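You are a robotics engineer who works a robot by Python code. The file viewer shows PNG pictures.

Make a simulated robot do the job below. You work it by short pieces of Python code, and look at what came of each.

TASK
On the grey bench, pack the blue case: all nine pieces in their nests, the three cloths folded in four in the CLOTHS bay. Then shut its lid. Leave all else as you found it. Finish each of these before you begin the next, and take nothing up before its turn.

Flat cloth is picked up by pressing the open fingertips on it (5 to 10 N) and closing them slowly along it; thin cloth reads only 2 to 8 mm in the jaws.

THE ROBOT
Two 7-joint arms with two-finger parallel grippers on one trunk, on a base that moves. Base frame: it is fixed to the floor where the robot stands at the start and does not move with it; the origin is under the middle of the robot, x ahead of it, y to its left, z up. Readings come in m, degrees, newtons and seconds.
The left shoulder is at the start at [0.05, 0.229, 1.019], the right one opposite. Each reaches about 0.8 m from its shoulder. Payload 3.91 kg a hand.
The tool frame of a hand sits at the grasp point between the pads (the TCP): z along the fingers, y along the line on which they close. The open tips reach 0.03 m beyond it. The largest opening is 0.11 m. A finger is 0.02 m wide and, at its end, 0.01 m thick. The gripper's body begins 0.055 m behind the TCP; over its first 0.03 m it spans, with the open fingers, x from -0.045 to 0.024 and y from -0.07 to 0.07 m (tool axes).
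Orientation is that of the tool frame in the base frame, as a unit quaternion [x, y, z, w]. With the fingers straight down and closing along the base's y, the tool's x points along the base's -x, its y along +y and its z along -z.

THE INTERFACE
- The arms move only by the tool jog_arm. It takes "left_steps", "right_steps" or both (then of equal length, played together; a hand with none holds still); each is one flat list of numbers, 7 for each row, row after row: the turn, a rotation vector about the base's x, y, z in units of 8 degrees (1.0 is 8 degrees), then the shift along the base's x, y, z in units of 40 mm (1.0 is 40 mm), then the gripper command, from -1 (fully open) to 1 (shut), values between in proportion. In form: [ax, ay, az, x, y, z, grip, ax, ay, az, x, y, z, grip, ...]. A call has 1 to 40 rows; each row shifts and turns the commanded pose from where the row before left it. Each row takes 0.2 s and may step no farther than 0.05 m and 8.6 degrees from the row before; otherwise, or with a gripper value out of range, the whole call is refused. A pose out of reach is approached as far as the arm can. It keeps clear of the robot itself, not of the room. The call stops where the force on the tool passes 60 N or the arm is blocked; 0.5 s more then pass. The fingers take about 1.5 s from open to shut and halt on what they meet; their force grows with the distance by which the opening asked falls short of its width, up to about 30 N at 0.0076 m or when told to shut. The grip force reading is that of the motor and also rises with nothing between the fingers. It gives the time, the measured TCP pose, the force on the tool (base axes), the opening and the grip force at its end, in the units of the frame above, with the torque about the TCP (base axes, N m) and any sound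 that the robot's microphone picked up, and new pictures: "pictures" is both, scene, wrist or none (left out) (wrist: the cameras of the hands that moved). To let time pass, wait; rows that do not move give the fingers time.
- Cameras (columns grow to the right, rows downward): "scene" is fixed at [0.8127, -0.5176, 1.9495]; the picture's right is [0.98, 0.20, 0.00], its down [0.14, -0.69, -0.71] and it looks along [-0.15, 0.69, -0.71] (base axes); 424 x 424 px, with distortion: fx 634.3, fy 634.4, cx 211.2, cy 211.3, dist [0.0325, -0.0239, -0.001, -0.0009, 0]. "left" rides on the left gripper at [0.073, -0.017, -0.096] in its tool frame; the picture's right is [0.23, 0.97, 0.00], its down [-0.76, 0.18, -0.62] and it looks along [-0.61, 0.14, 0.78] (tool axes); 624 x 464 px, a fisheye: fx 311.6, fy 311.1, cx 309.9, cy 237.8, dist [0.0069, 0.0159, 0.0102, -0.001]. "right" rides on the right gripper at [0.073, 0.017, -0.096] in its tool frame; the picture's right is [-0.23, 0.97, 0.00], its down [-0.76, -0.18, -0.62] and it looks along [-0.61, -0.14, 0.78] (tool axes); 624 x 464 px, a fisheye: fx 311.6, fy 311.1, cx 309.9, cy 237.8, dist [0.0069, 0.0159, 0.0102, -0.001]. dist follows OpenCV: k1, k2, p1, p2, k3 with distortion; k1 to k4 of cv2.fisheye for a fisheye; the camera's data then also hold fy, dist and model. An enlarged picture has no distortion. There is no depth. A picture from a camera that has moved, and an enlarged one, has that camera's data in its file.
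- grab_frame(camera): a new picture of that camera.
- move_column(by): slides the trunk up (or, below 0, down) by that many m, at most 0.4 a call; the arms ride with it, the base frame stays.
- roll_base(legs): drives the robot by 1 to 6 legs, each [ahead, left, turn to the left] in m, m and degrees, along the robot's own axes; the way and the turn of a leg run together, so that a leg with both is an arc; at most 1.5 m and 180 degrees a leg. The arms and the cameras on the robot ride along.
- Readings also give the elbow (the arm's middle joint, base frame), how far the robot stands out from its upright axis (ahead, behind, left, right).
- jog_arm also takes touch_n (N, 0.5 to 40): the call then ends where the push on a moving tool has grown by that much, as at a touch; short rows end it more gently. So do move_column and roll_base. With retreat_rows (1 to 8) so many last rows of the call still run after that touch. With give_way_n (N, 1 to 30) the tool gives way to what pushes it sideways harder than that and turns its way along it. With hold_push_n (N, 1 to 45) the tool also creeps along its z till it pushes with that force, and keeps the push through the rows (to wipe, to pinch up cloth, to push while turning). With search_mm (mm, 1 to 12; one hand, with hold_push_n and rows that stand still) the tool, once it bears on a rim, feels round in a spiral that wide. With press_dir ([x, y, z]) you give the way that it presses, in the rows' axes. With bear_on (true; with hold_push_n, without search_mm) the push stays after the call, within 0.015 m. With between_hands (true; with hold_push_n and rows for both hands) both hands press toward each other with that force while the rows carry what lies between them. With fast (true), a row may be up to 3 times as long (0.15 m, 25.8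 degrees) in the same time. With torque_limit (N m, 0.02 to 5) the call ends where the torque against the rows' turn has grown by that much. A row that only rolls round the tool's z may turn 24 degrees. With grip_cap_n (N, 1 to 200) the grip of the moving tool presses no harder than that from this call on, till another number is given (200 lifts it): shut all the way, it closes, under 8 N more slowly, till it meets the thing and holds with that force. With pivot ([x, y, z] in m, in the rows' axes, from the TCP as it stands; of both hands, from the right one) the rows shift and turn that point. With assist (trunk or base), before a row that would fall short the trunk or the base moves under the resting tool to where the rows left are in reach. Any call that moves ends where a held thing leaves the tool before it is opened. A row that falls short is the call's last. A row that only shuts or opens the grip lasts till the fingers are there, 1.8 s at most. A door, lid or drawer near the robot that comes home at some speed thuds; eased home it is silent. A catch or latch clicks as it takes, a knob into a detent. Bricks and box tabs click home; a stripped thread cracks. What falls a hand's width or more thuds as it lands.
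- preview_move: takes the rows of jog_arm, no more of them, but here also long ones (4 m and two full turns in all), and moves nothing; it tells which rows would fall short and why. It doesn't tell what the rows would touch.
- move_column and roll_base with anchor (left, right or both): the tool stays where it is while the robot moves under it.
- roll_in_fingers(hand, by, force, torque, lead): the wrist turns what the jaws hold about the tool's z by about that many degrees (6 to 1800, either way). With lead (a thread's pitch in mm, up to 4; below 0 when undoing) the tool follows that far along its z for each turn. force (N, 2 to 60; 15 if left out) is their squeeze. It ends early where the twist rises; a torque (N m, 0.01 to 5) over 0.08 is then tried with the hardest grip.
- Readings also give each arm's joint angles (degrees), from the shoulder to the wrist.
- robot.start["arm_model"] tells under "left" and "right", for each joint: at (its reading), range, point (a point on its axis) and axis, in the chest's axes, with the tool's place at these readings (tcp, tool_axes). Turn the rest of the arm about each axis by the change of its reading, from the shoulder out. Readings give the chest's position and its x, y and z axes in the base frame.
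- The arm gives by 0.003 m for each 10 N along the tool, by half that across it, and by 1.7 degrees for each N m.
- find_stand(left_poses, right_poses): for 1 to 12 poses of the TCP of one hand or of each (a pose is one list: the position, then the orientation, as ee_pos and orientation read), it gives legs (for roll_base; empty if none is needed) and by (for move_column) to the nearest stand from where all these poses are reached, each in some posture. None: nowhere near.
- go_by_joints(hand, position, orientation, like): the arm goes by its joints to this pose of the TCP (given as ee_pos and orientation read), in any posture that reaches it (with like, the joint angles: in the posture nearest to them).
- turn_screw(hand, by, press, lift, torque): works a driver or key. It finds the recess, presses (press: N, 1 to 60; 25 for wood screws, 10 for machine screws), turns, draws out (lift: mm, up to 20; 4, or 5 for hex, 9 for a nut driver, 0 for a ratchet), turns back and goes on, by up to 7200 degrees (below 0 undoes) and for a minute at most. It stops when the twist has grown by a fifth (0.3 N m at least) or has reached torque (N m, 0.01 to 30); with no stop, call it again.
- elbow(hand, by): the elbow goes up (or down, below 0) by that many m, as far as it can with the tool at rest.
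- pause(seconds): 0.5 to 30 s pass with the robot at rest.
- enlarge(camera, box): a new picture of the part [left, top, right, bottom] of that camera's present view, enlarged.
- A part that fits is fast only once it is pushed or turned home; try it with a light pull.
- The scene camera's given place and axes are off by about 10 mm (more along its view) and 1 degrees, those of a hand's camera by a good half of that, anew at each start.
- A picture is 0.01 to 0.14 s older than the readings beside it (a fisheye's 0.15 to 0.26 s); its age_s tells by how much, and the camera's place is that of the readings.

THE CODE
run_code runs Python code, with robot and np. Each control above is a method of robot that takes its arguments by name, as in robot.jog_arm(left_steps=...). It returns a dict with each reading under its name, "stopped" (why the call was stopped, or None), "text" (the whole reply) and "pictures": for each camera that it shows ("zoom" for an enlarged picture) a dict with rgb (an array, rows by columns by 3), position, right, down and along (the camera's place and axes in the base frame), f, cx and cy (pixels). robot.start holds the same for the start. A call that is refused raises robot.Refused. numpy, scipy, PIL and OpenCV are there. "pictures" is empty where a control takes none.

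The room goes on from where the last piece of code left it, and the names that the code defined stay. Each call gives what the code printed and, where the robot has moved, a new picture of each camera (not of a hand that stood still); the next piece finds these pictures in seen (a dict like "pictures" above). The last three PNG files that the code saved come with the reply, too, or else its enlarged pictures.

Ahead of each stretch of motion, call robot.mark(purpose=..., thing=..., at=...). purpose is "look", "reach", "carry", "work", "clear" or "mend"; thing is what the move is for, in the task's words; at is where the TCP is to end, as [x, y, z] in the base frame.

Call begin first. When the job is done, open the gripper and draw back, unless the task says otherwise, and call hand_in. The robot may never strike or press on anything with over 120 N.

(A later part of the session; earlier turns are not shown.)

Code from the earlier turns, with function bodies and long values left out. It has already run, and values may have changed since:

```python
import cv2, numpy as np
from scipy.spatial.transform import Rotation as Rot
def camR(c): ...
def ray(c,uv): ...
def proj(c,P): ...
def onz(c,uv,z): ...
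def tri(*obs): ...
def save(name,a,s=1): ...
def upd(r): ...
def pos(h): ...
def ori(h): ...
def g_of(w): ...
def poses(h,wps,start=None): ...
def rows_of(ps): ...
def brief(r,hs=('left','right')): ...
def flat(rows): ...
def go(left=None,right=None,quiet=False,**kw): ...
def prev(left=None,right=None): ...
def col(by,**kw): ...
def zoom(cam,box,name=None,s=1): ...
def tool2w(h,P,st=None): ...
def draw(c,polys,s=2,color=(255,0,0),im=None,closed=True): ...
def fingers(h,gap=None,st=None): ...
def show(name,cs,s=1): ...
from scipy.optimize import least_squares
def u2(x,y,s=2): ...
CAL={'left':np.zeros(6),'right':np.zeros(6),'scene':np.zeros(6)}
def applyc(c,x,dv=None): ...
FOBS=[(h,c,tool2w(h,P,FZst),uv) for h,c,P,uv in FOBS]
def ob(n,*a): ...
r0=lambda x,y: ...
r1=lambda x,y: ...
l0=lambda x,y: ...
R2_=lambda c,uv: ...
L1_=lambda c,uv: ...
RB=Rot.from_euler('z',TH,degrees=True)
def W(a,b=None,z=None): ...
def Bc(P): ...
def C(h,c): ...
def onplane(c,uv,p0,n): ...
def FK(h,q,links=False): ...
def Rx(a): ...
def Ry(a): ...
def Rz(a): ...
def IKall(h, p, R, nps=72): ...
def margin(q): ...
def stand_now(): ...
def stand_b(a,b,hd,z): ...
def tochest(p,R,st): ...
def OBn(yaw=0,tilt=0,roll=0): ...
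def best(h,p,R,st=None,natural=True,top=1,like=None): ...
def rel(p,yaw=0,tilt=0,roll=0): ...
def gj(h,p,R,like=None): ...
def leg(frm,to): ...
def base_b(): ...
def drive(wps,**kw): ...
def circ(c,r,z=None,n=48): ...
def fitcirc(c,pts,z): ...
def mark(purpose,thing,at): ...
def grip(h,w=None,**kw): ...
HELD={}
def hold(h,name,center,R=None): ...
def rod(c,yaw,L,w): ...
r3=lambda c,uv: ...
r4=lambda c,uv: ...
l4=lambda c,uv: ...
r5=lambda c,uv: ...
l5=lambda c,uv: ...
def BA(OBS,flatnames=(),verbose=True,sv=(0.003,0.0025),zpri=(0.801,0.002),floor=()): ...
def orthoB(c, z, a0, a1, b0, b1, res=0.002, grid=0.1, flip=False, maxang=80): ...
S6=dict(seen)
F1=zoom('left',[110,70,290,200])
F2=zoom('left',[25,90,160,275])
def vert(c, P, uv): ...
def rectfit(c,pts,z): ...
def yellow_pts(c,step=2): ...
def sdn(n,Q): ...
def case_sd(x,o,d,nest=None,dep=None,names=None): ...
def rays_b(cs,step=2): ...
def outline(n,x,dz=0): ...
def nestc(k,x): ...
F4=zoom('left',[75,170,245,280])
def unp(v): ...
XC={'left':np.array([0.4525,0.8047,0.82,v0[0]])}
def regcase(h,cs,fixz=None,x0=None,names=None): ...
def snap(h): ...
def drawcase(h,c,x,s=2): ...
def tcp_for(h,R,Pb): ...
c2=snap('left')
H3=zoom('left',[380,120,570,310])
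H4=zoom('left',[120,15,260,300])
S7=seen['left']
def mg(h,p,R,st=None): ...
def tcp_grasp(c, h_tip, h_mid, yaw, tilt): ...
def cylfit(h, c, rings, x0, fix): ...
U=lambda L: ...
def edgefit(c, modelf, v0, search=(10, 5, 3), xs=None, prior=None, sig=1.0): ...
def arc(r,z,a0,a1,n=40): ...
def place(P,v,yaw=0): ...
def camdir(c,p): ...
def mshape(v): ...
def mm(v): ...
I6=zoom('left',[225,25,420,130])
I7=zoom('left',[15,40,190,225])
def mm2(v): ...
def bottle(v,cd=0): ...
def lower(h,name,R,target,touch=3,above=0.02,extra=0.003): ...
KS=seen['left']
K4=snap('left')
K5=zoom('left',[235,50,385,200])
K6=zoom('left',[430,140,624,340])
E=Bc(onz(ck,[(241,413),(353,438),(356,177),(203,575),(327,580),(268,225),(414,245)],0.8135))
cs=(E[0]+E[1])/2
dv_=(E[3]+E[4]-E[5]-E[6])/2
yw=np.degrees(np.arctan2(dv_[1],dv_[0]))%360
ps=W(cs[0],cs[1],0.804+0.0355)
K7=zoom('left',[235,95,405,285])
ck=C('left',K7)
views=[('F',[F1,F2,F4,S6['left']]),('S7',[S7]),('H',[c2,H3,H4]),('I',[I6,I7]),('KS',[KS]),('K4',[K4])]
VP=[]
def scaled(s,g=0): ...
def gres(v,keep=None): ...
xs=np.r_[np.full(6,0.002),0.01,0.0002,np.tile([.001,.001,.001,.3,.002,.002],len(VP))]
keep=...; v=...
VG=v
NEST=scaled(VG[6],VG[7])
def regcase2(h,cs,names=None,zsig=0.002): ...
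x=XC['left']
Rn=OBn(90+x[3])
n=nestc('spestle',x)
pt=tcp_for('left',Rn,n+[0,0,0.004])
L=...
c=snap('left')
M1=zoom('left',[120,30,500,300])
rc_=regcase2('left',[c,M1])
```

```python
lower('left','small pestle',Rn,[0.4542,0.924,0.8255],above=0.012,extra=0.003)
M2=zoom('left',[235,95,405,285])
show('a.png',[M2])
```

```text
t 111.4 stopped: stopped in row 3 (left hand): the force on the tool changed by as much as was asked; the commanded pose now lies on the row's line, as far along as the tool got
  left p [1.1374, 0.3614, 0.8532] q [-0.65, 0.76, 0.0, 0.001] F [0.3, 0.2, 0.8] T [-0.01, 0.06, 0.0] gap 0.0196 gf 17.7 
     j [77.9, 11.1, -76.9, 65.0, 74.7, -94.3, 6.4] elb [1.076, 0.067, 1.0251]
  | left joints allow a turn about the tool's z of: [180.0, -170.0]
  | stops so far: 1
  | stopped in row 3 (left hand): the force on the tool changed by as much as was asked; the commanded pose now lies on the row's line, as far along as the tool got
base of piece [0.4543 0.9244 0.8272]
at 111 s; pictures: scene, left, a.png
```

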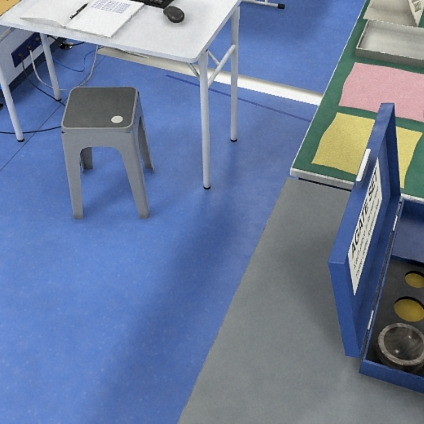

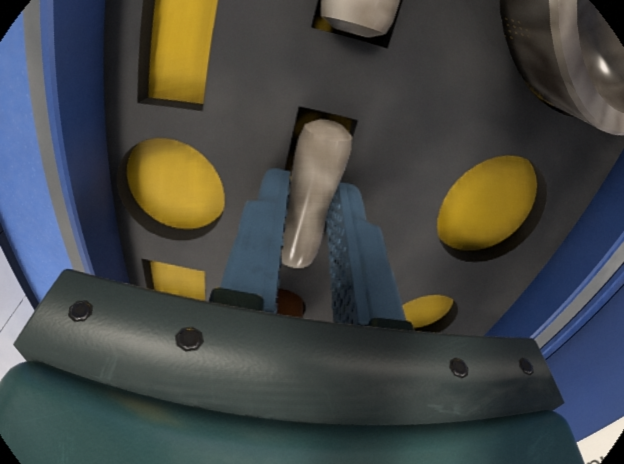

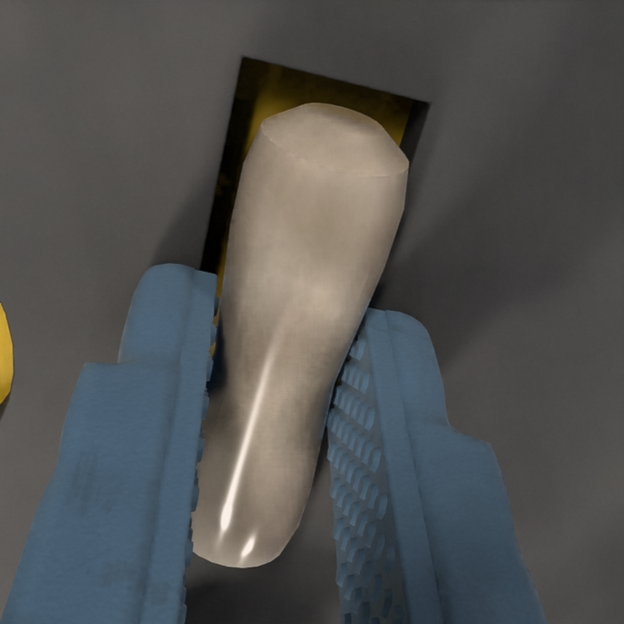

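```python
cm2=C('left',M2)
for zf in(0.819,0.821,0.8232):
    P=Bc(onz(cm2,[(242,56),(431,103)],zf));print(zf,P.mean(0),np.linalg.norm(P[1]-P[0]))
print('pestle near end',Bc(onz(cm2,[(340,110)],0.8272)),'tcp',Bc(pos('left')))
rc_=regcase2('left',[snap('left')]);print(rc_['spestle'])
```

```text
0.819 [0.4554 0.887  0.819 ] 0.02457737765203602
0.821 [0.4556 0.8865 0.821 ] 0.024177490678137674
0.8232 [0.4559 0.886  0.8232] 0.02373761500684943
pestle near end [0.4552 0.8882 0.8272] tcp [0.4543 0.9246 0.8532]
case [0.4567 0.8039 0.8201 1.2524] [-0.2713  0.3552] inl 0.88 539 med 0.00015
[0.4552 0.9236 0.8203]
at 111 s; pictures: none, as the robot has not moved
```

```python
mark('clear','small pestle',pos('left')+[0,0,0.06])
go(left=[dict(d=[0.0005,0,0.0007],w=0.036,n=1),dict(n=2),dict(d=[0,0,0.06],v=0.03)],quiet=True)
M3=zoom('left',[235,50,395,230]);M3f=snap('left')
Rr_=OBn(184.7,10);pr=tcp_grasp([0.095,0.401,0.804],0.0055,0.011,184.7,10)
mark('reach','brush',pr)
go(left=[dict(p=W(0.43,0.74,0.92),R=OBn(120,0),w=0.05),dict(p=W(0.32,0.56,0.92),R=OBn(152,5)),dict(p=pr-0.05*Rr_.apply([0,0,1]),R=Rr_)])
M4=zoom('left',[200,20,440,280])
show('a.png',[M3]);save('b.png',draw(C('left',M4),[W(rod([0.095,0.401,0.804+0.01],184.7,0.15,0.026))],2))
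```

```text
t 117.1 stopped: None
  left p [0.7064, -0.0942, 0.8893] q [0.996, -0.043, -0.084, -0.002] F [0.5, -0.2, 0.7] T [0.03, 0.06, 0.0] gap 0.0505 gf 0.1 
     j [72.3, 75.1, -66.5, 57.5, 77.9, -84.7, 29.8] elb [0.9959, -0.25, 1.0639]
  | left joints allow a turn about the tool's z of: [200.0, -140.0]
  | stops so far: 1
at 117 s; pictures: scene, left, a.png, b.png
```

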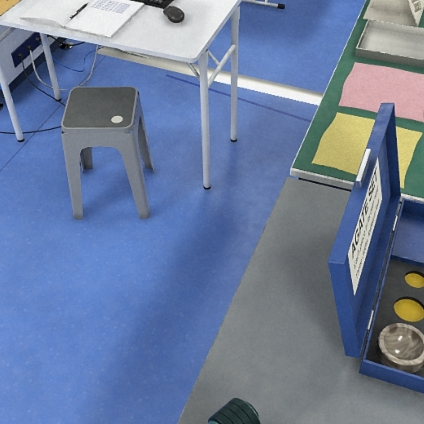

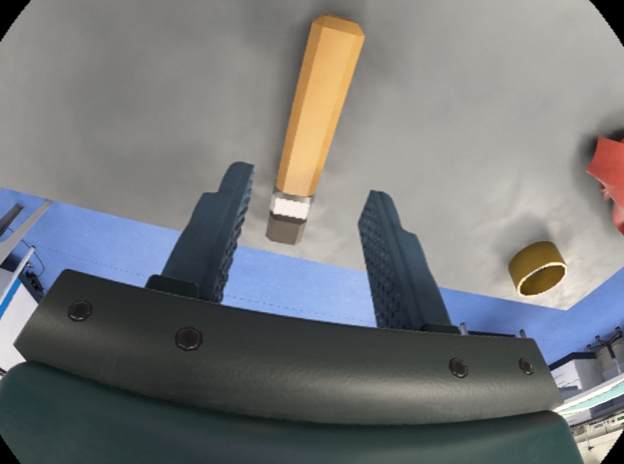

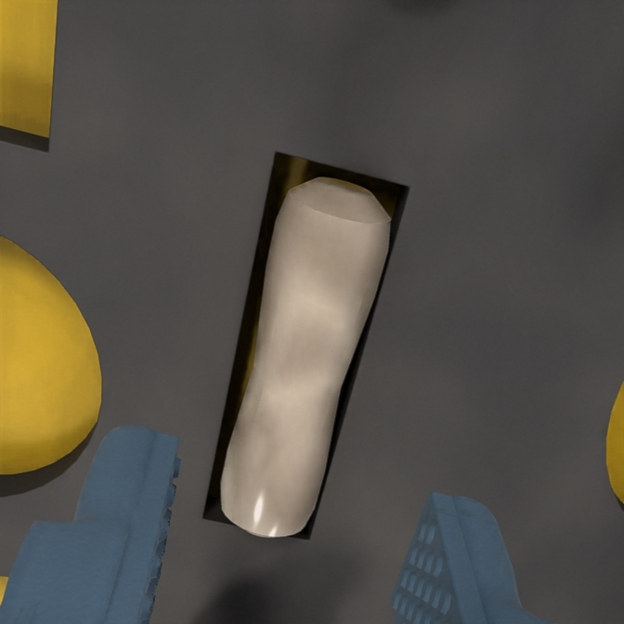

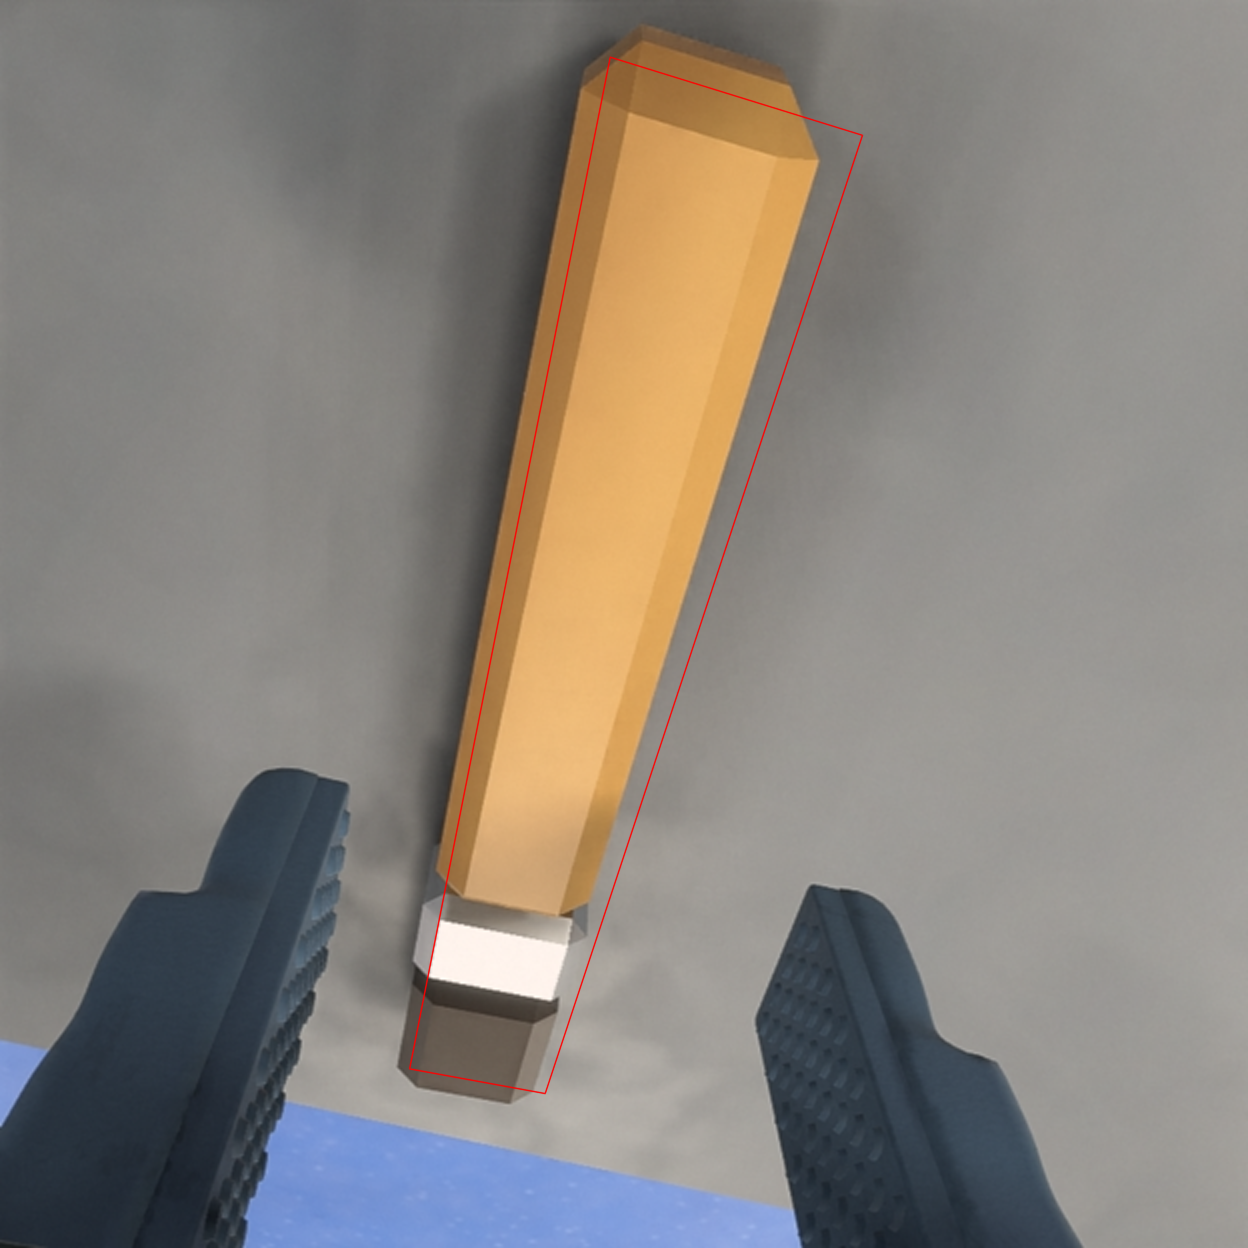

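```python
m4=C('left',M4); BP=U([(630,113),(778,157),(463,895),(560,915),(418,1087),(512,1103)])
for zt in(0.818,0.821,0.824):
    E=Bc(onz(m4,BP,zt)); a_=E[:2].mean(0);b_=E[4:].mean(0);print(zt,a_,b_,np.linalg.norm(a_-b_),np.degrees(np.arctan2(*(b_-a_)[[1,0]]))%360,(a_+b_)/2)
E=Bc(onz(m4,BP,0.821)); a_=E[:2].mean(0);b_=E[4:].mean(0);yw=np.degrees(np.arctan2(*(b_-a_)[[1,0]]))%360;cb=(a_+b_)/2
Rr_=OBn(yw,10);pr=tcp_grasp([cb[0],cb[1],0.8045],0.005,0.010,yw,10)
M5=zoom('left',[495,120,624,320])
mark('reach','brush',pr)
go(left=[dict(p=pr-0.022*Rr_.apply([0,0,1]),R=Rr_,v=0.03),dict(p=pr,v=0.012)])
M6=zoom('left',[200,30,460,320],'a.png',2)
```

```text
0.818 [0.1665 0.4095 0.818 ] [0.0201 0.3968 0.818 ] 0.14699140790681053 184.95037413486898 [0.0933 0.4031 0.818 ]
0.821 [0.1669 0.4098 0.821 ] [0.0235 0.3973 0.821 ] 0.14399727261105583 184.95037413486898 [0.0952 0.4036 0.821 ]
0.824 [0.1674 0.4101 0.824 ] [0.0269 0.3979 0.824 ] 0.14100313731530117 184.95037413486898 [0.0971 0.404  0.824 ]
t 118.2 stopped: None
  left p [0.7, -0.0915, 0.841] q [0.995, -0.043, -0.086, -0.006] F [0.3, 0.1, 0.4] T [-0.01, 0.05, 0.0] gap 0.0505 gf 0.1 
     j [66.5, 72.8, -67.0, 53.6, 79.8, -77.5, 28.6] elb [0.9938, -0.241, 1.049]
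  | left joints allow a turn about the tool's z of: [200.0, -140.0]
  | stops so far: 1
at 118 s; pictures: scene, left, a.png
```

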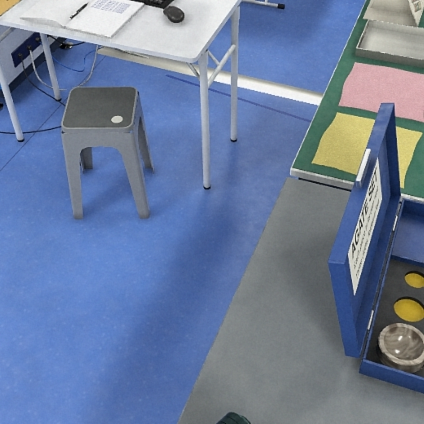

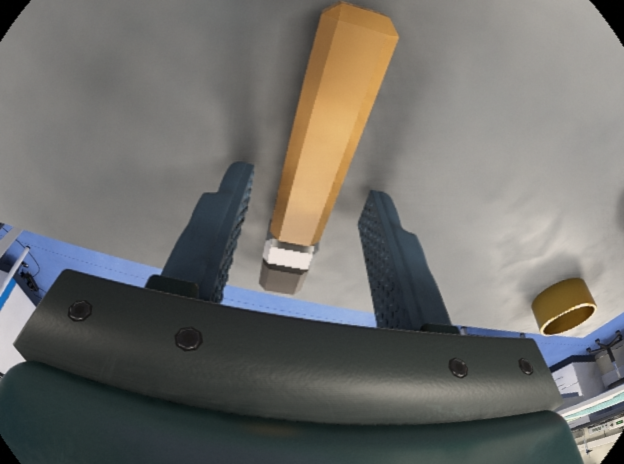

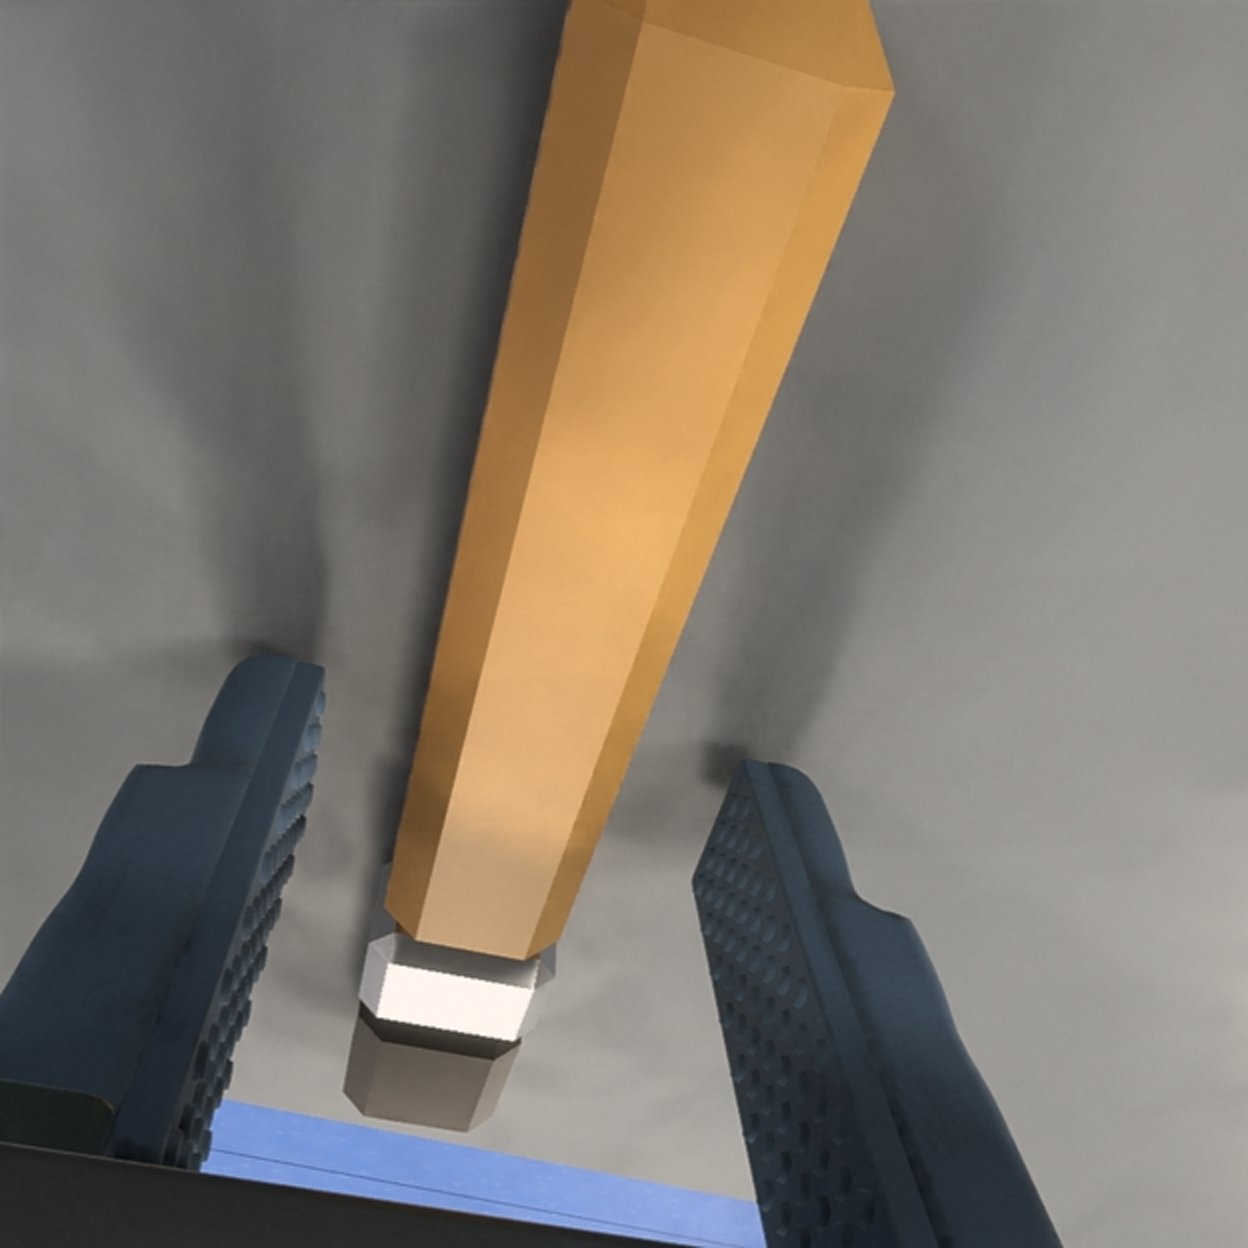

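```python
m6=C('left',M6); BQ=U([(644,22),(843,87),(416,940),(528,959),(364,1115),(468,1132)])
T=np.array([Bc(tri((m4,a),(m6,b))[0]) for a,b in zip(BP,BQ)]);print(T)
zt=T[:,2].mean();E=Bc(onz(m6,BQ,zt)); a_=E[:2].mean(0);b_=E[4:].mean(0);print(zt,a_,b_,np.linalg.norm(a_-b_));cb=(a_+b_)/2
mark('reach','brush',pr)
grip('left',grip_cap_n=20)
hold('left','brush',W(cb[0],cb[1],zt)); HELD['left']['off'][1]=0
x=XC['left']; Rn=OBn(91.1,10); n=nestc('brush',x)
pt=tcp_for('left',Rn,n+[0,0,0.012]);print(Bc(pt))
mark('carry','brush',pt)
L=[dict(d=[0.005,0,0.04],v=0.025),dict(p=W(0.33,0.55,0.915),R=OBn(142,10)),dict(p=W(0.47,0.72,0.915),R=OBn(104,10)),dict(p=pt+[0,-0.005,0.055],R=Rn),dict(p=pt+[0,0,0.025],v=0.018)]
go(left=L)
c=snap('left');M7=zoom('left',[190,0,470,320]);rc_=regcase2('left',[c,M7]);print(rc_['brush'],Bc(pos('left')+ori('left').apply(HELD['left']['off'])))
save('a.png',draw(C('left',M7),list(rc_['_out'].values()),2))
```

```text
[[0.1769 0.4214 0.8837]
 [0.171  0.4049 0.8327]
 [0.0577 0.4078 0.8076]
 [0.0583 0.3906 0.8067]
 [0.0099 0.4053 0.8099]
 [0.0121 0.3864 0.8103]]
0.8251441446456002 [0.1713 0.4109 0.8251] [0.035  0.4004 0.8251] 0.13670300778090544
t 119.7 stopped: None
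  left p [0.6992, -0.0918, 0.8406] q [0.995, -0.043, -0.085, -0.005] F [0.5, 0.3, 0.6] T [-0.04, 0.08, 0.01] gap 0.0232 gf 17.8 
     j [66.6, 72.6, -67.0, 53.2, 79.7, -77.6, 28.4] elb [0.9938, -0.241, 1.049]
  | left joints allow a turn about the tool's z of: [200.0, -140.0]
  | stops so far: 1
[ 0.0063 -0.0019  0.0146]
[0.5207 0.823  0.849 ]
t 124.1 stopped: None
  left p [1.1863, 0.2506, 0.8738] q [-0.651, 0.754, 0.06, 0.068] F [0.1, 0.1, 0.5] T [-0.05, 0.0, 0.02] gap 0.0232 gf 17.7 
     j [73.2, 32.0, -74.9, 109.8, 73.2, -91.3, 29.4] elb [1.0139, -0.028, 1.0111]
  | left joints allow a turn about the tool's z of: [200.0, -150.0]
  | stops so far: 1
case [0.4532 0.8097 0.8179 2.7635] [0.195  0.2345] inl 0.24 1339 med 0.00024
[0.5181 0.8262 0.8175] [0.5214 0.8201 0.8583]
at 124 s; pictures: scene, left, a.png
```

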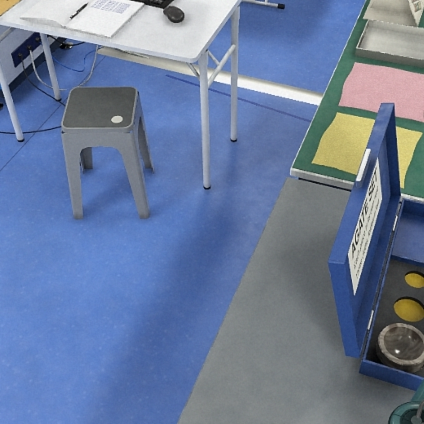

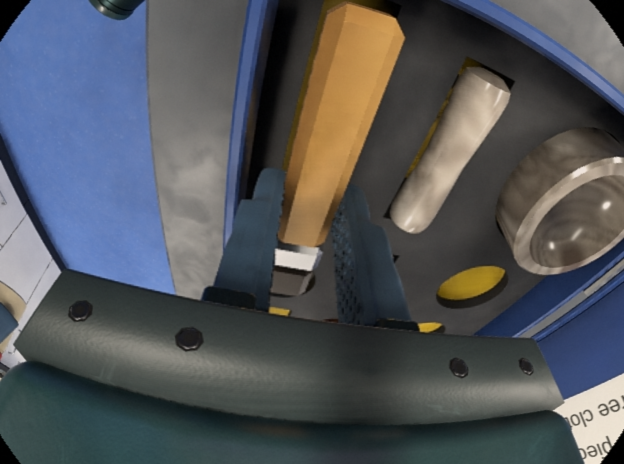

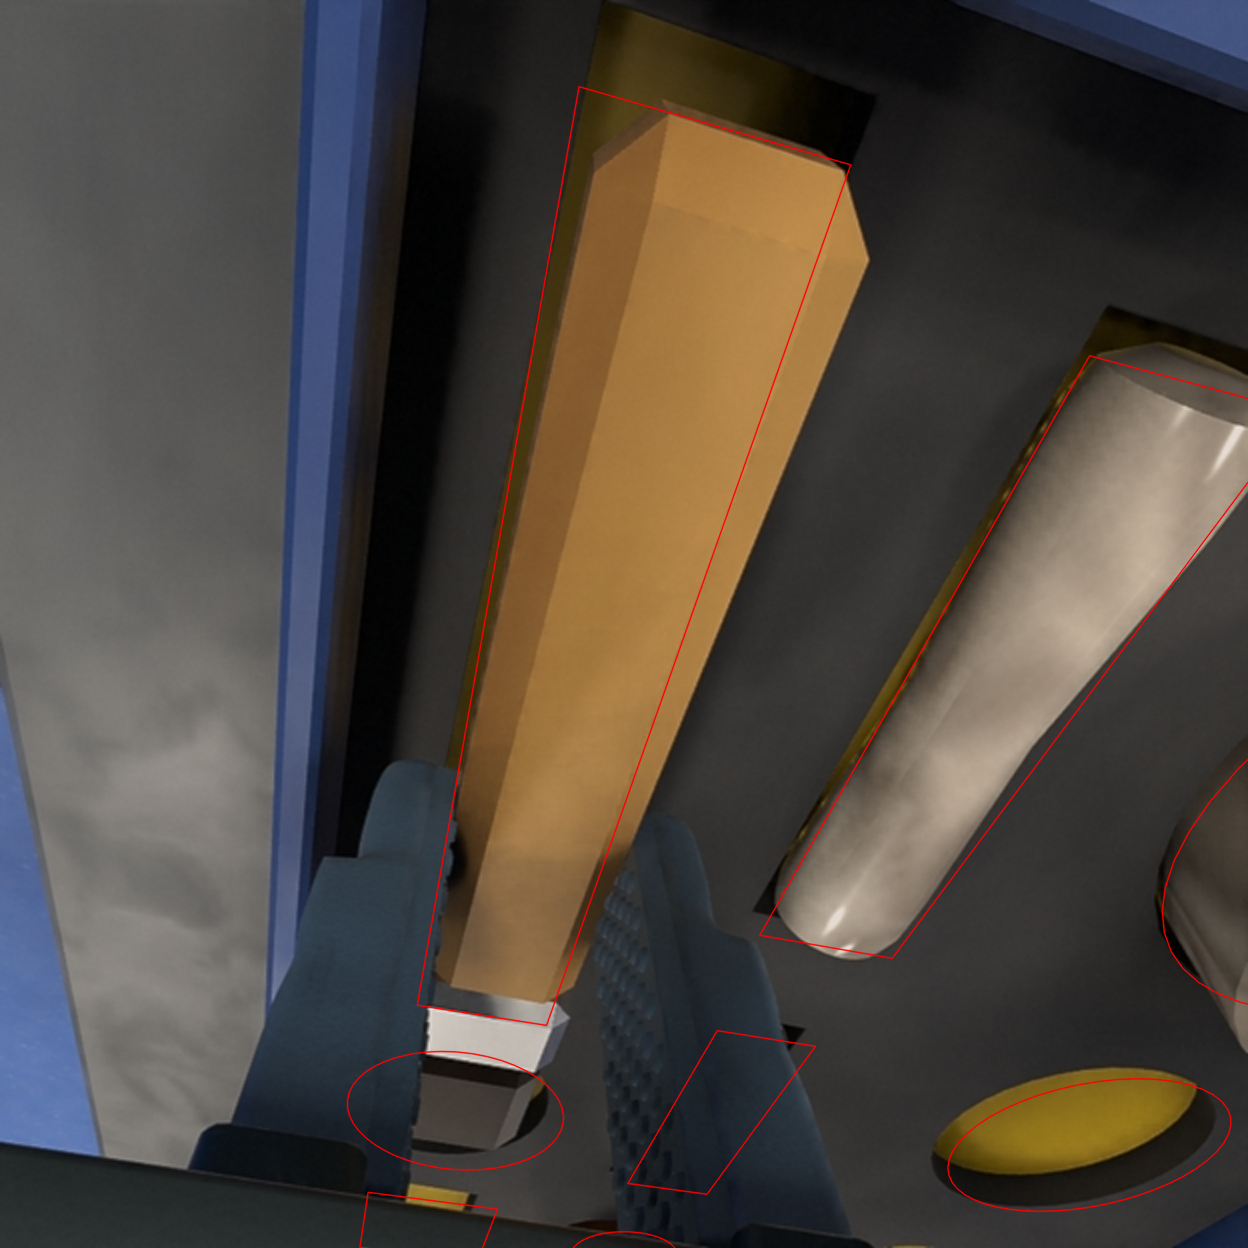

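```python
m7=C('left',M7);P=pos('left');Rt=ori('left');print('tcp',Bc(P))
for dz in(0.018,0.022,0.026,0.03):
    E=Bc(onz(m7,U([(596,172),(868,261)]),P[2]-dz));print(dz,'width',np.linalg.norm(E[1]-E[0]).round(4),E.mean(0),Rt.inv().apply(W(E.mean(0))-P))
for dz in(0.014,0.018,0.022):
    E=Bc(onz(m7,U([(656,200),(824,258),(452,985),(551,1002),(497,1148)]),P[2]-dz));print(dz,'top',E[:2].mean(0),E[2:4].mean(0),E[4],np.linalg.norm(E[1]-E[0]).round(4),np.linalg.norm(E[3]-E[2]).round(4))
for zf in(0.819,0.8215,0.824):
    E=Bc(onz(m7,U([(603,0),(878,95),(1108,305),(753,911),(804,1028)]),zf));print(zf,'slot end',E[:2].mean(0),np.linalg.norm(E[1]-E[0]).round(4),'pestle slot',E[2],E[3],np.linalg.norm(E[3]-E[2]).round(4),E[4])
print({k:np.round(NEST[k][1:],4) for k in('brush','pestle','spestle')})
for z in (0.815,0.818,0.821):
  E=Bc(onz(m4,U([(581,88),(819,159)]),z));E2=Bc(onz(m6,U([(566,8),(894,92)]),z));print(z,np.linalg.norm(E[1]-E[0]),np.linalg.norm(E2[1]-E2[0]),E.mean(0),E2.mean(0))
```

```text
tcp [0.5213 0.8237 0.8738]
0.018 width 0.0227 [0.5232 0.7518 0.8558] [ 0.074  -0.0002  0.0047]
0.022 width 0.0236 [0.5226 0.7523 0.8518] [0.0743 0.0005 0.0087]
0.026 width 0.0246 [0.5219 0.7528 0.8478] [0.0745 0.0011 0.0128]
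0.03 width 0.0256 [0.5212 0.7533 0.8438] [0.0747 0.0018 0.0168]
0.014 top [0.5232 0.7518 0.8598] [0.5205 0.8441 0.8598] [0.5114 0.8874 0.8598] 0.0136 0.015
0.018 top [0.5225 0.7524 0.8558] [0.5197 0.8488 0.8558] [0.5102 0.894  0.8558] 0.0142 0.0157
0.022 top [0.5218 0.7529 0.8518] [0.5188 0.8535 0.8518] [0.509  0.9006 0.8518] 0.0148 0.0164
0.819 slot end [0.5216 0.744  0.819 ] 0.0289 pestle slot [0.473  0.7529 0.819 ] [0.471  0.8533 0.819 ] 0.1004 [0.4451 0.8836 0.819 ]
0.8215 slot end [0.5219 0.744  0.8215] 0.0283 pestle slot [0.4743 0.7527 0.8215] [0.4723 0.8512 0.8215] 0.0985 [0.4469 0.8808 0.8215]
0.824 slot end [0.5222 0.7439 0.824 ] 0.0278 pestle slot [0.4756 0.7525 0.824 ] [0.4736 0.849  0.824 ] 0.0965 [0.4487 0.878  0.824 ]
{'brush': array([0.0651, 0.0139, 0.0148, 0.0763]), 'pestle': array([ 0.0004, -0.0007,  0.0144,  0.0515]), 'spestle': array([0.0003, 0.1192, 0.0119, 0.0367])}
0.815 0.024575794604621726 0.024930204328817568 [0.1668 0.4098 0.815 ] [0.1701 0.4103 0.815 ]
0.818 0.02408519229405412 0.024193267834175292 [0.1672 0.4101 0.818 ] [0.1705 0.4107 0.818 ]
0.821 0.02359458998348661 0.023456331339533072 [0.1676 0.4104 0.821 ] [0.1708 0.4111 0.821 ]
at 124 s; pictures: none, as the robot has not moved
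```

```python
M8=zoom('left',[190,0,470,320]);print(M7['age_s'],M8['age_s'],M7['position'],M8['position'],M7['along'],M8['along'])
show('a.png',[M7,M8])
g1=cv2.cvtColor(M7['rgb'],cv2.COLOR_RGB2GRAY).astype(np.float32);g2=cv2.cvtColor(M8['rgb'],cv2.COLOR_RGB2GRAY).astype(np.float32)
for (y0,x0) in((520,460),(140,540),(420,370)):
    print(cv2.phaseCorrelate(g1[y0:y0+90,x0:x0+80],g2[y0:y0+90,x0:x0+80],cv2.createHanningWindow((80,90),cv2.CV_32F)))
```

```text
0.218 0.218 [1.1906 0.1599 0.9548] [1.1906 0.1599 0.9548] [-0.0349  0.751  -0.6593] [-0.0349  0.751  -0.6593]
((0.0342861016048559, 0.018129133668111308), 1.0163987848493787)
((0.0795009629700516, -0.007516167967814624), 0.9495892220073276)
((0.053465156271158776, -0.025446948255535062), 0.9466243614090813)
at 124 s; pictures: a.png
```

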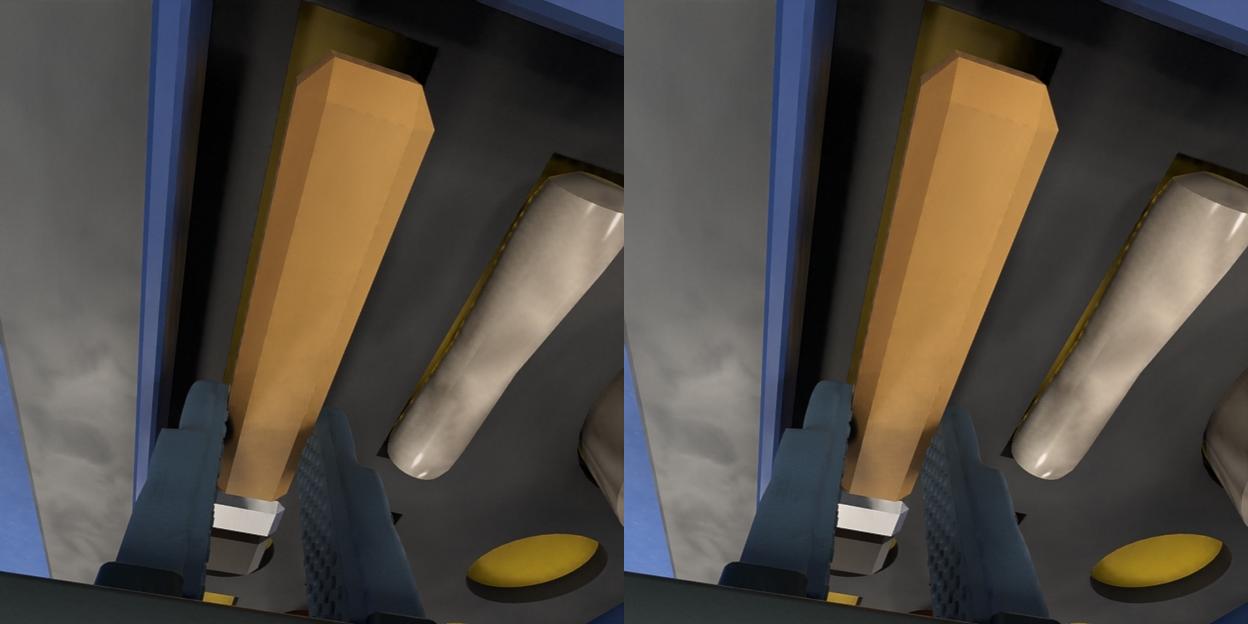

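```python
def settle(t=0.5): return upd(robot.pause(seconds=t))
r=settle();brief(r,('left',))
M8=zoom('left',[190,0,470,320]);print(M7['age_s'],M8['age_s'],M7['position'],M8['position'],M7['along'],M8['along'])
show('a.png',[M8],2)
g2=cv2.cvtColor(M8['rgb'],cv2.COLOR_RGB2GRAY).astype(np.float32)
for (y0,x0) in((520,460),(140,540),(420,370)):
    print(cv2.phaseCorrelate(g1[y0:y0+90,x0:x0+80].copy(),g2[y0:y0+90,x0:x0+80].copy(),cv2.createHanningWindow((80,90),cv2.CV_32F)))
```

```text
t 124.6 stopped: None
  left p [1.1861, 0.2501, 0.874] q [-0.651, 0.754, 0.061, 0.068] F [0.4, -0.1, 0.4] T [-0.03, 0.05, 0.03] gap 0.0232 gf 17.5 
     j [73.2, 32.0, -74.9, 109.9, 73.2, -91.3, 29.4] elb [1.0139, -0.028, 1.0111]
  | stops so far: 1
0.218 0.23 [1.1906 0.1599 0.9548] [1.1905 0.1595 0.955 ] [-0.0349  0.751  -0.6593] [-0.0355  0.7509 -0.6595]
((4.7900786454117394, 10.828696056136934), 0.5710674524307251)
((11.661420052841347, 5.0275788576132925), 0.24452210691240098)
((3.319420571786644, 12.675091020264865), 0.8448114156723022)
at 125 s; pictures: scene, a.png
```

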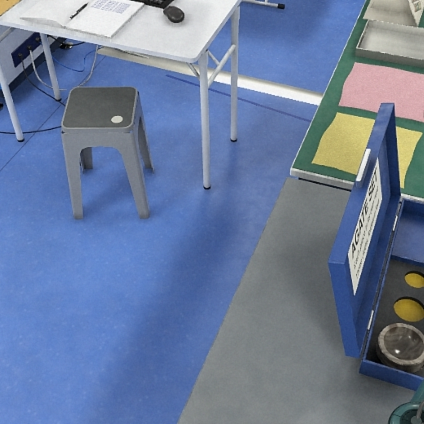

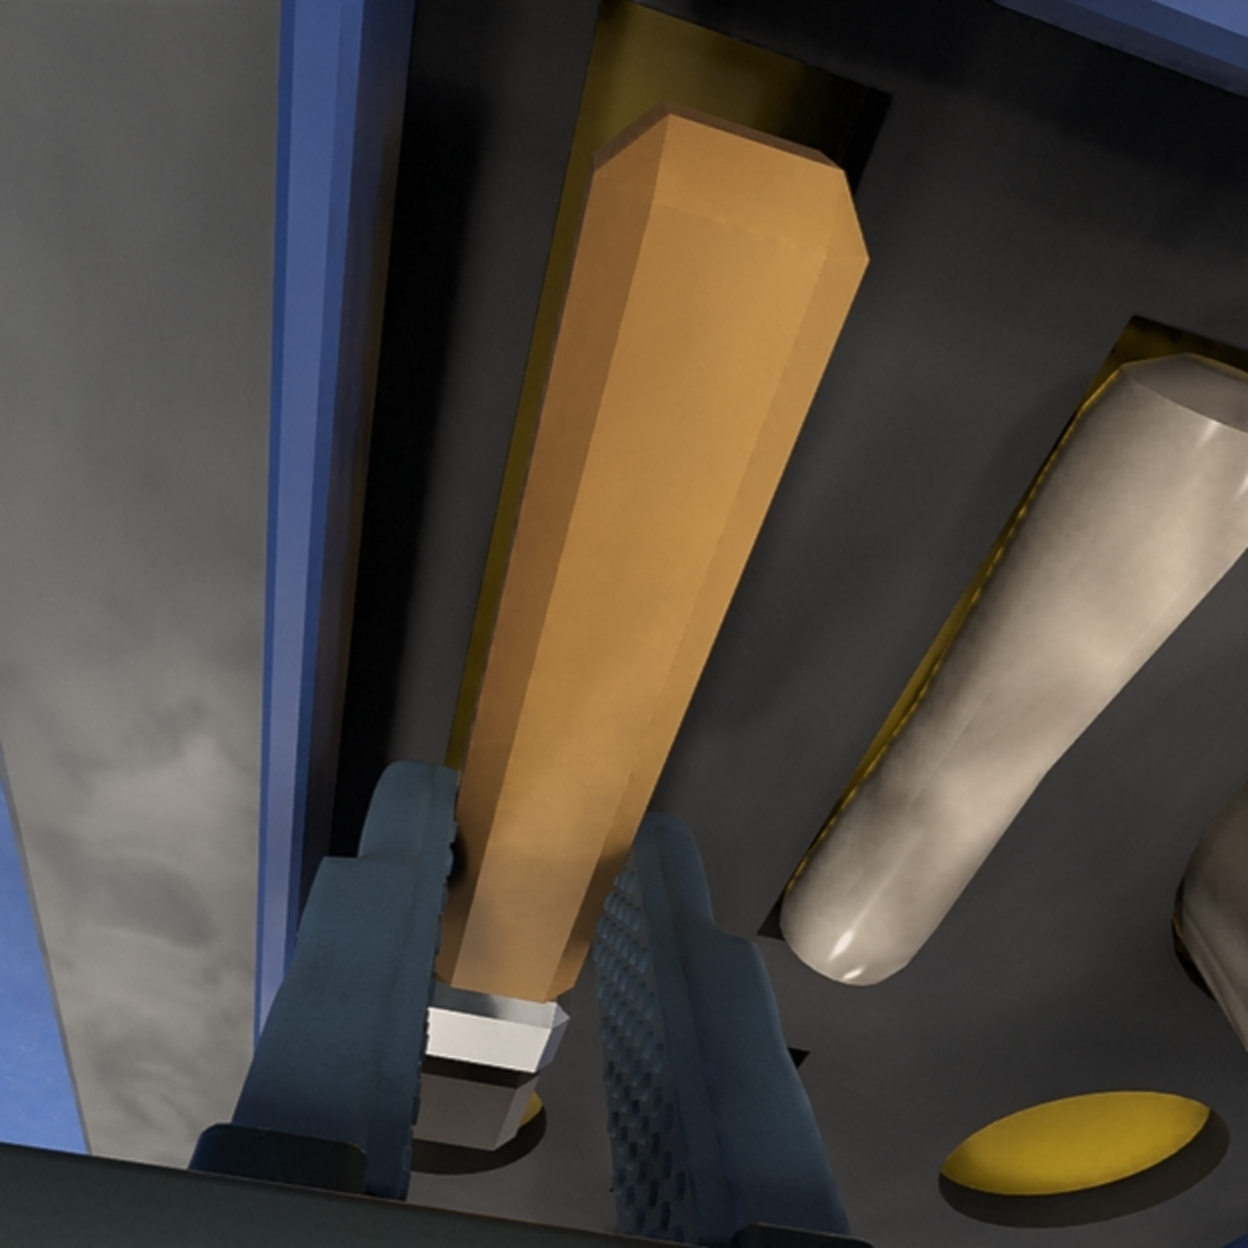

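```python
m8=C('left',M8);P=pos('left');Rt=ori('left');print('tcp',Bc(P))
for zf in(0.8215,0.823):
    E=Bc(onz(m8,U([(603,-6),(892,94),(1134,316),(758,936),(809,1051),(453,750),(592,40)]),zf));print(zf,'slot end',E[:2].mean(0),np.linalg.norm(E[1]-E[0]).round(4),'pestle slot',E[2],E[3],np.linalg.norm(E[3]-E[2]).round(4),E[4],'side',E[5],E[6])
E=Bc(onz(m8,U([(596,172),(868,261)]),P[2]-0.021));print('side top',E.mean(0),np.linalg.norm(E[1]-E[0]))
print('end face',Bc(onz(m8,U([(666,113),(843,170)]),P[2]-0.021)).mean(0))
for dz in(0.0165,):
    E=Bc(onz(m8,U([(656,200),(824,258),(452,985),(551,1002),(497,1148)]),P[2]-dz));print(dz,'top',E[:2].mean(0),E[2:4].mean(0),E[4])
```

```text
tcp [0.5212 0.8232 0.874 ]
0.8215 slot end [0.5212 0.7431 0.8215] 0.0298 pestle slot [0.4706 0.7524 0.8215] [0.4682 0.8569 0.8215] 0.1045 [0.4417 0.8877 0.8215] side [0.534  0.8308 0.8215] [0.5362 0.7466 0.8215]
0.823 slot end [0.5214 0.7431 0.823 ] 0.0294 pestle slot [0.4714 0.7522 0.823 ] [0.4691 0.8555 0.823 ] 0.1033 [0.4429 0.886  0.823 ] side [0.534  0.8297 0.823 ] [0.5362 0.7465 0.823 ]
side top [0.5226 0.7517 0.853 ] 0.023403859364508988
end face [0.523  0.7471 0.853 ]
0.0165 top [0.5226 0.7517 0.8575] [0.5198 0.8466 0.8575] [0.5105 0.891  0.8575]
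at 125 s; pictures: none, as the robot has not moved
```

```python
ZF=0.823; XC['left'][2]=0.8228
pt=pos('left')+RB.apply([-0.0011,-0.0019,0]);pt[2]=0.8543
Rn=Rot.from_euler('z',-0.3,degrees=True)*ori('left')
mark('carry','brush',pt)
r=go(left=[dict(p=pt+[0,0,0.011],R=Rn,v=0.02),dict(p=pt-[0,0,0.003],v=0.007)],touch_n=3)
settle();print(Bc(pos('left')))
M9=zoom('left',[190,0,470,320],'a.png',2)
```

```text
t 126.3 stopped: stopped in row 3 (left hand): the force on the tool changed by as much as was asked; the commanded pose now lies on the row's line, as far along as the tool got
  left p [1.1845, 0.2483, 0.8543] q [-0.648, 0.757, 0.06, 0.067] F [0.5, -0.2, 1.4] T [-0.04, 0.05, 0.03] gap 0.0232 gf 17.6 
     j [71.1, 32.6, -76.1, 109.7, 71.0, -89.4, 28.3] elb [1.0141, -0.0331, 1.0019]
  | left joints allow a turn about the tool's z of: [200.0, -160.0]
  | stops so far: 1
  | stopped in row 3 (left hand): the force on the tool changed by as much as was asked; the commanded pose now lies on the row's line, as far along as the tool got
[0.5199 0.8212 0.8543]
at 127 s; pictures: scene, left, a.png
```

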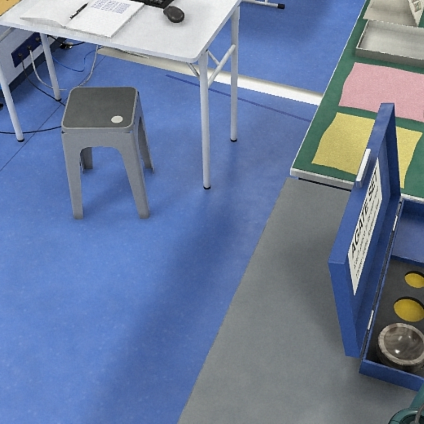

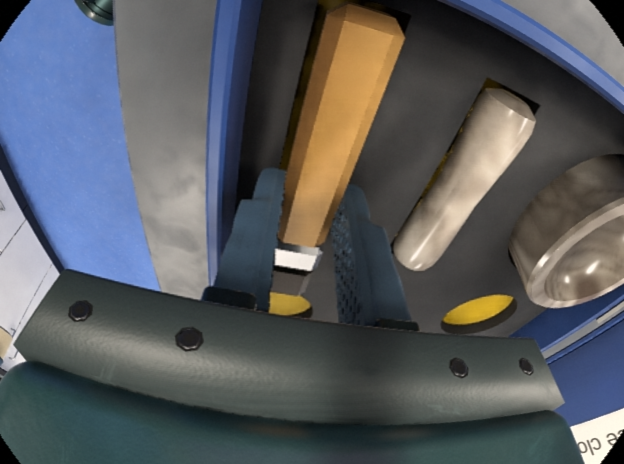

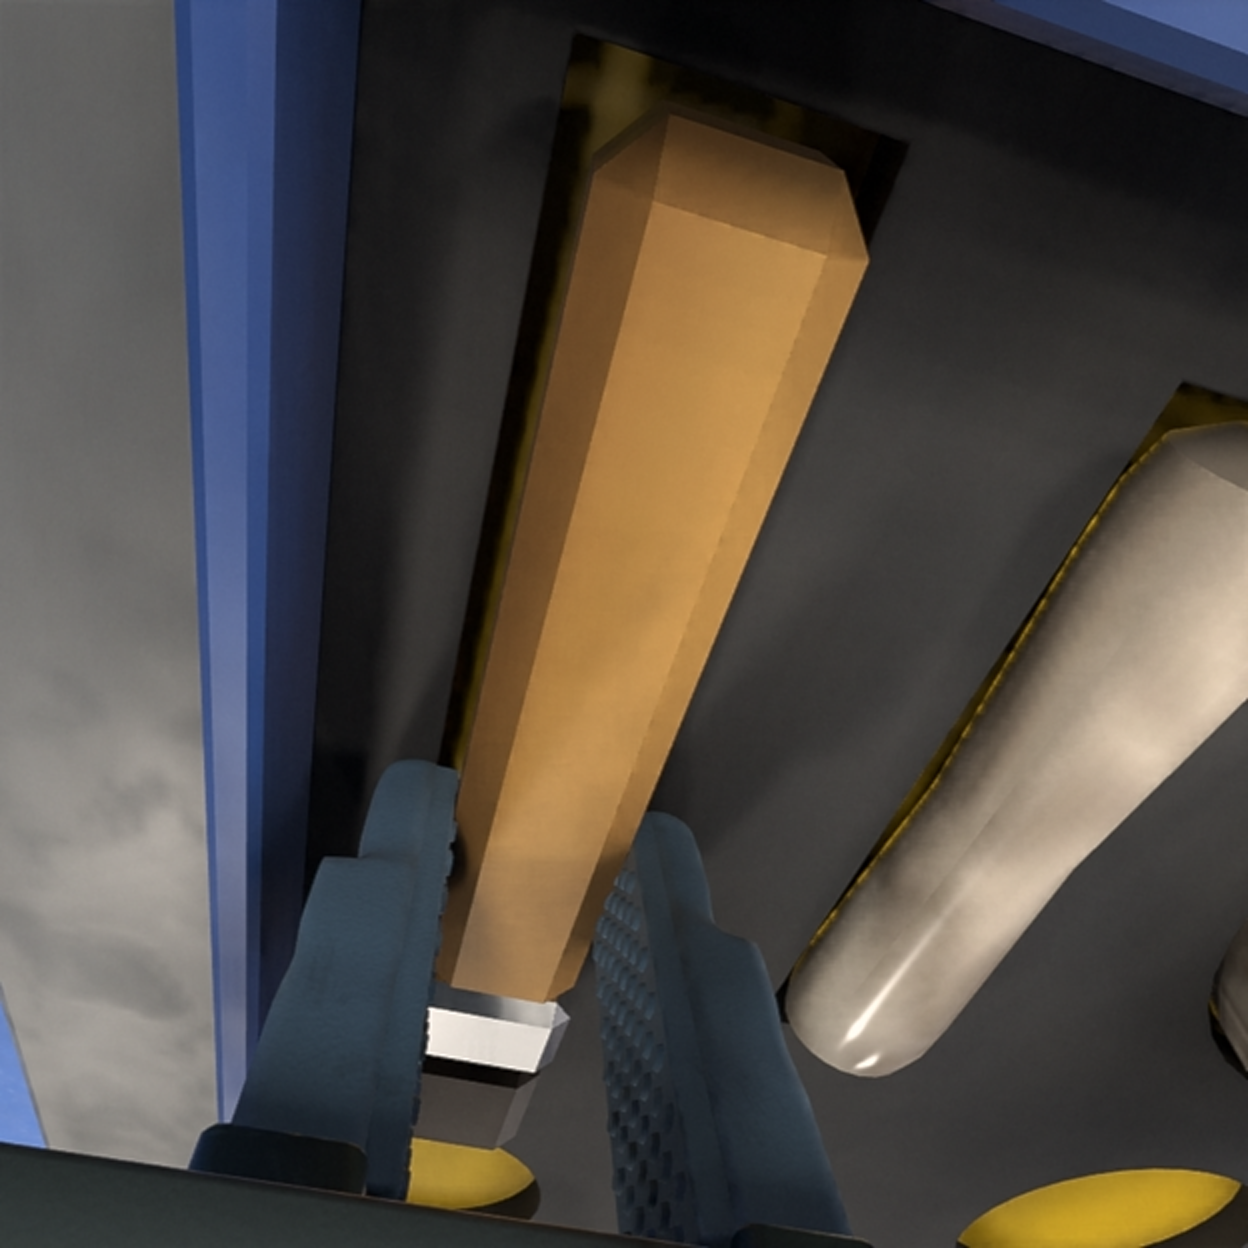

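```python
mark('clear','brush',pos('left')+[0,0,0.07])
go(left=[dict(d=[0,0,0.0007],w=0.034,n=1),dict(n=2),dict(d=[0,0.0,0.07],v=0.035),dict(n=1)],quiet=True)
N1=zoom('left',[200,0,440,260])
Rs=OBn(180,8);ps=tcp_grasp([0.292,0.342,0.8035],0.0115,0.019,180,8)
mark('reach','small mortar',ps)
go(left=[dict(p=W(0.44,0.60,0.92),R=OBn(130,8),w=0.09),dict(p=ps-0.06*Rs.apply([0,0,1]),R=Rs),dict(n=2)])
N2=zoom('left',[225,40,395,210])
show('a.png',[N1]);show('b.png',[N2],2)
```

```text
t 131.9 stopped: None
  left p [0.8895, -0.1873, 0.9049] q [0.994, -0.086, -0.068, -0.008] F [0.2, 0.3, 0.7] T [-0.04, 0.02, 0.0] gap 0.0902 gf 0.0 
     j [66.4, 115.7, -74.3, 111.5, 92.2, -74.9, 41.1] elb [1.121, -0.407, 1.138]
  | left joints allow a turn about the tool's z of: [210.0, -130.0]
  | stops so far: 1
at 132 s; pictures: scene, left, a.png, b.png
```

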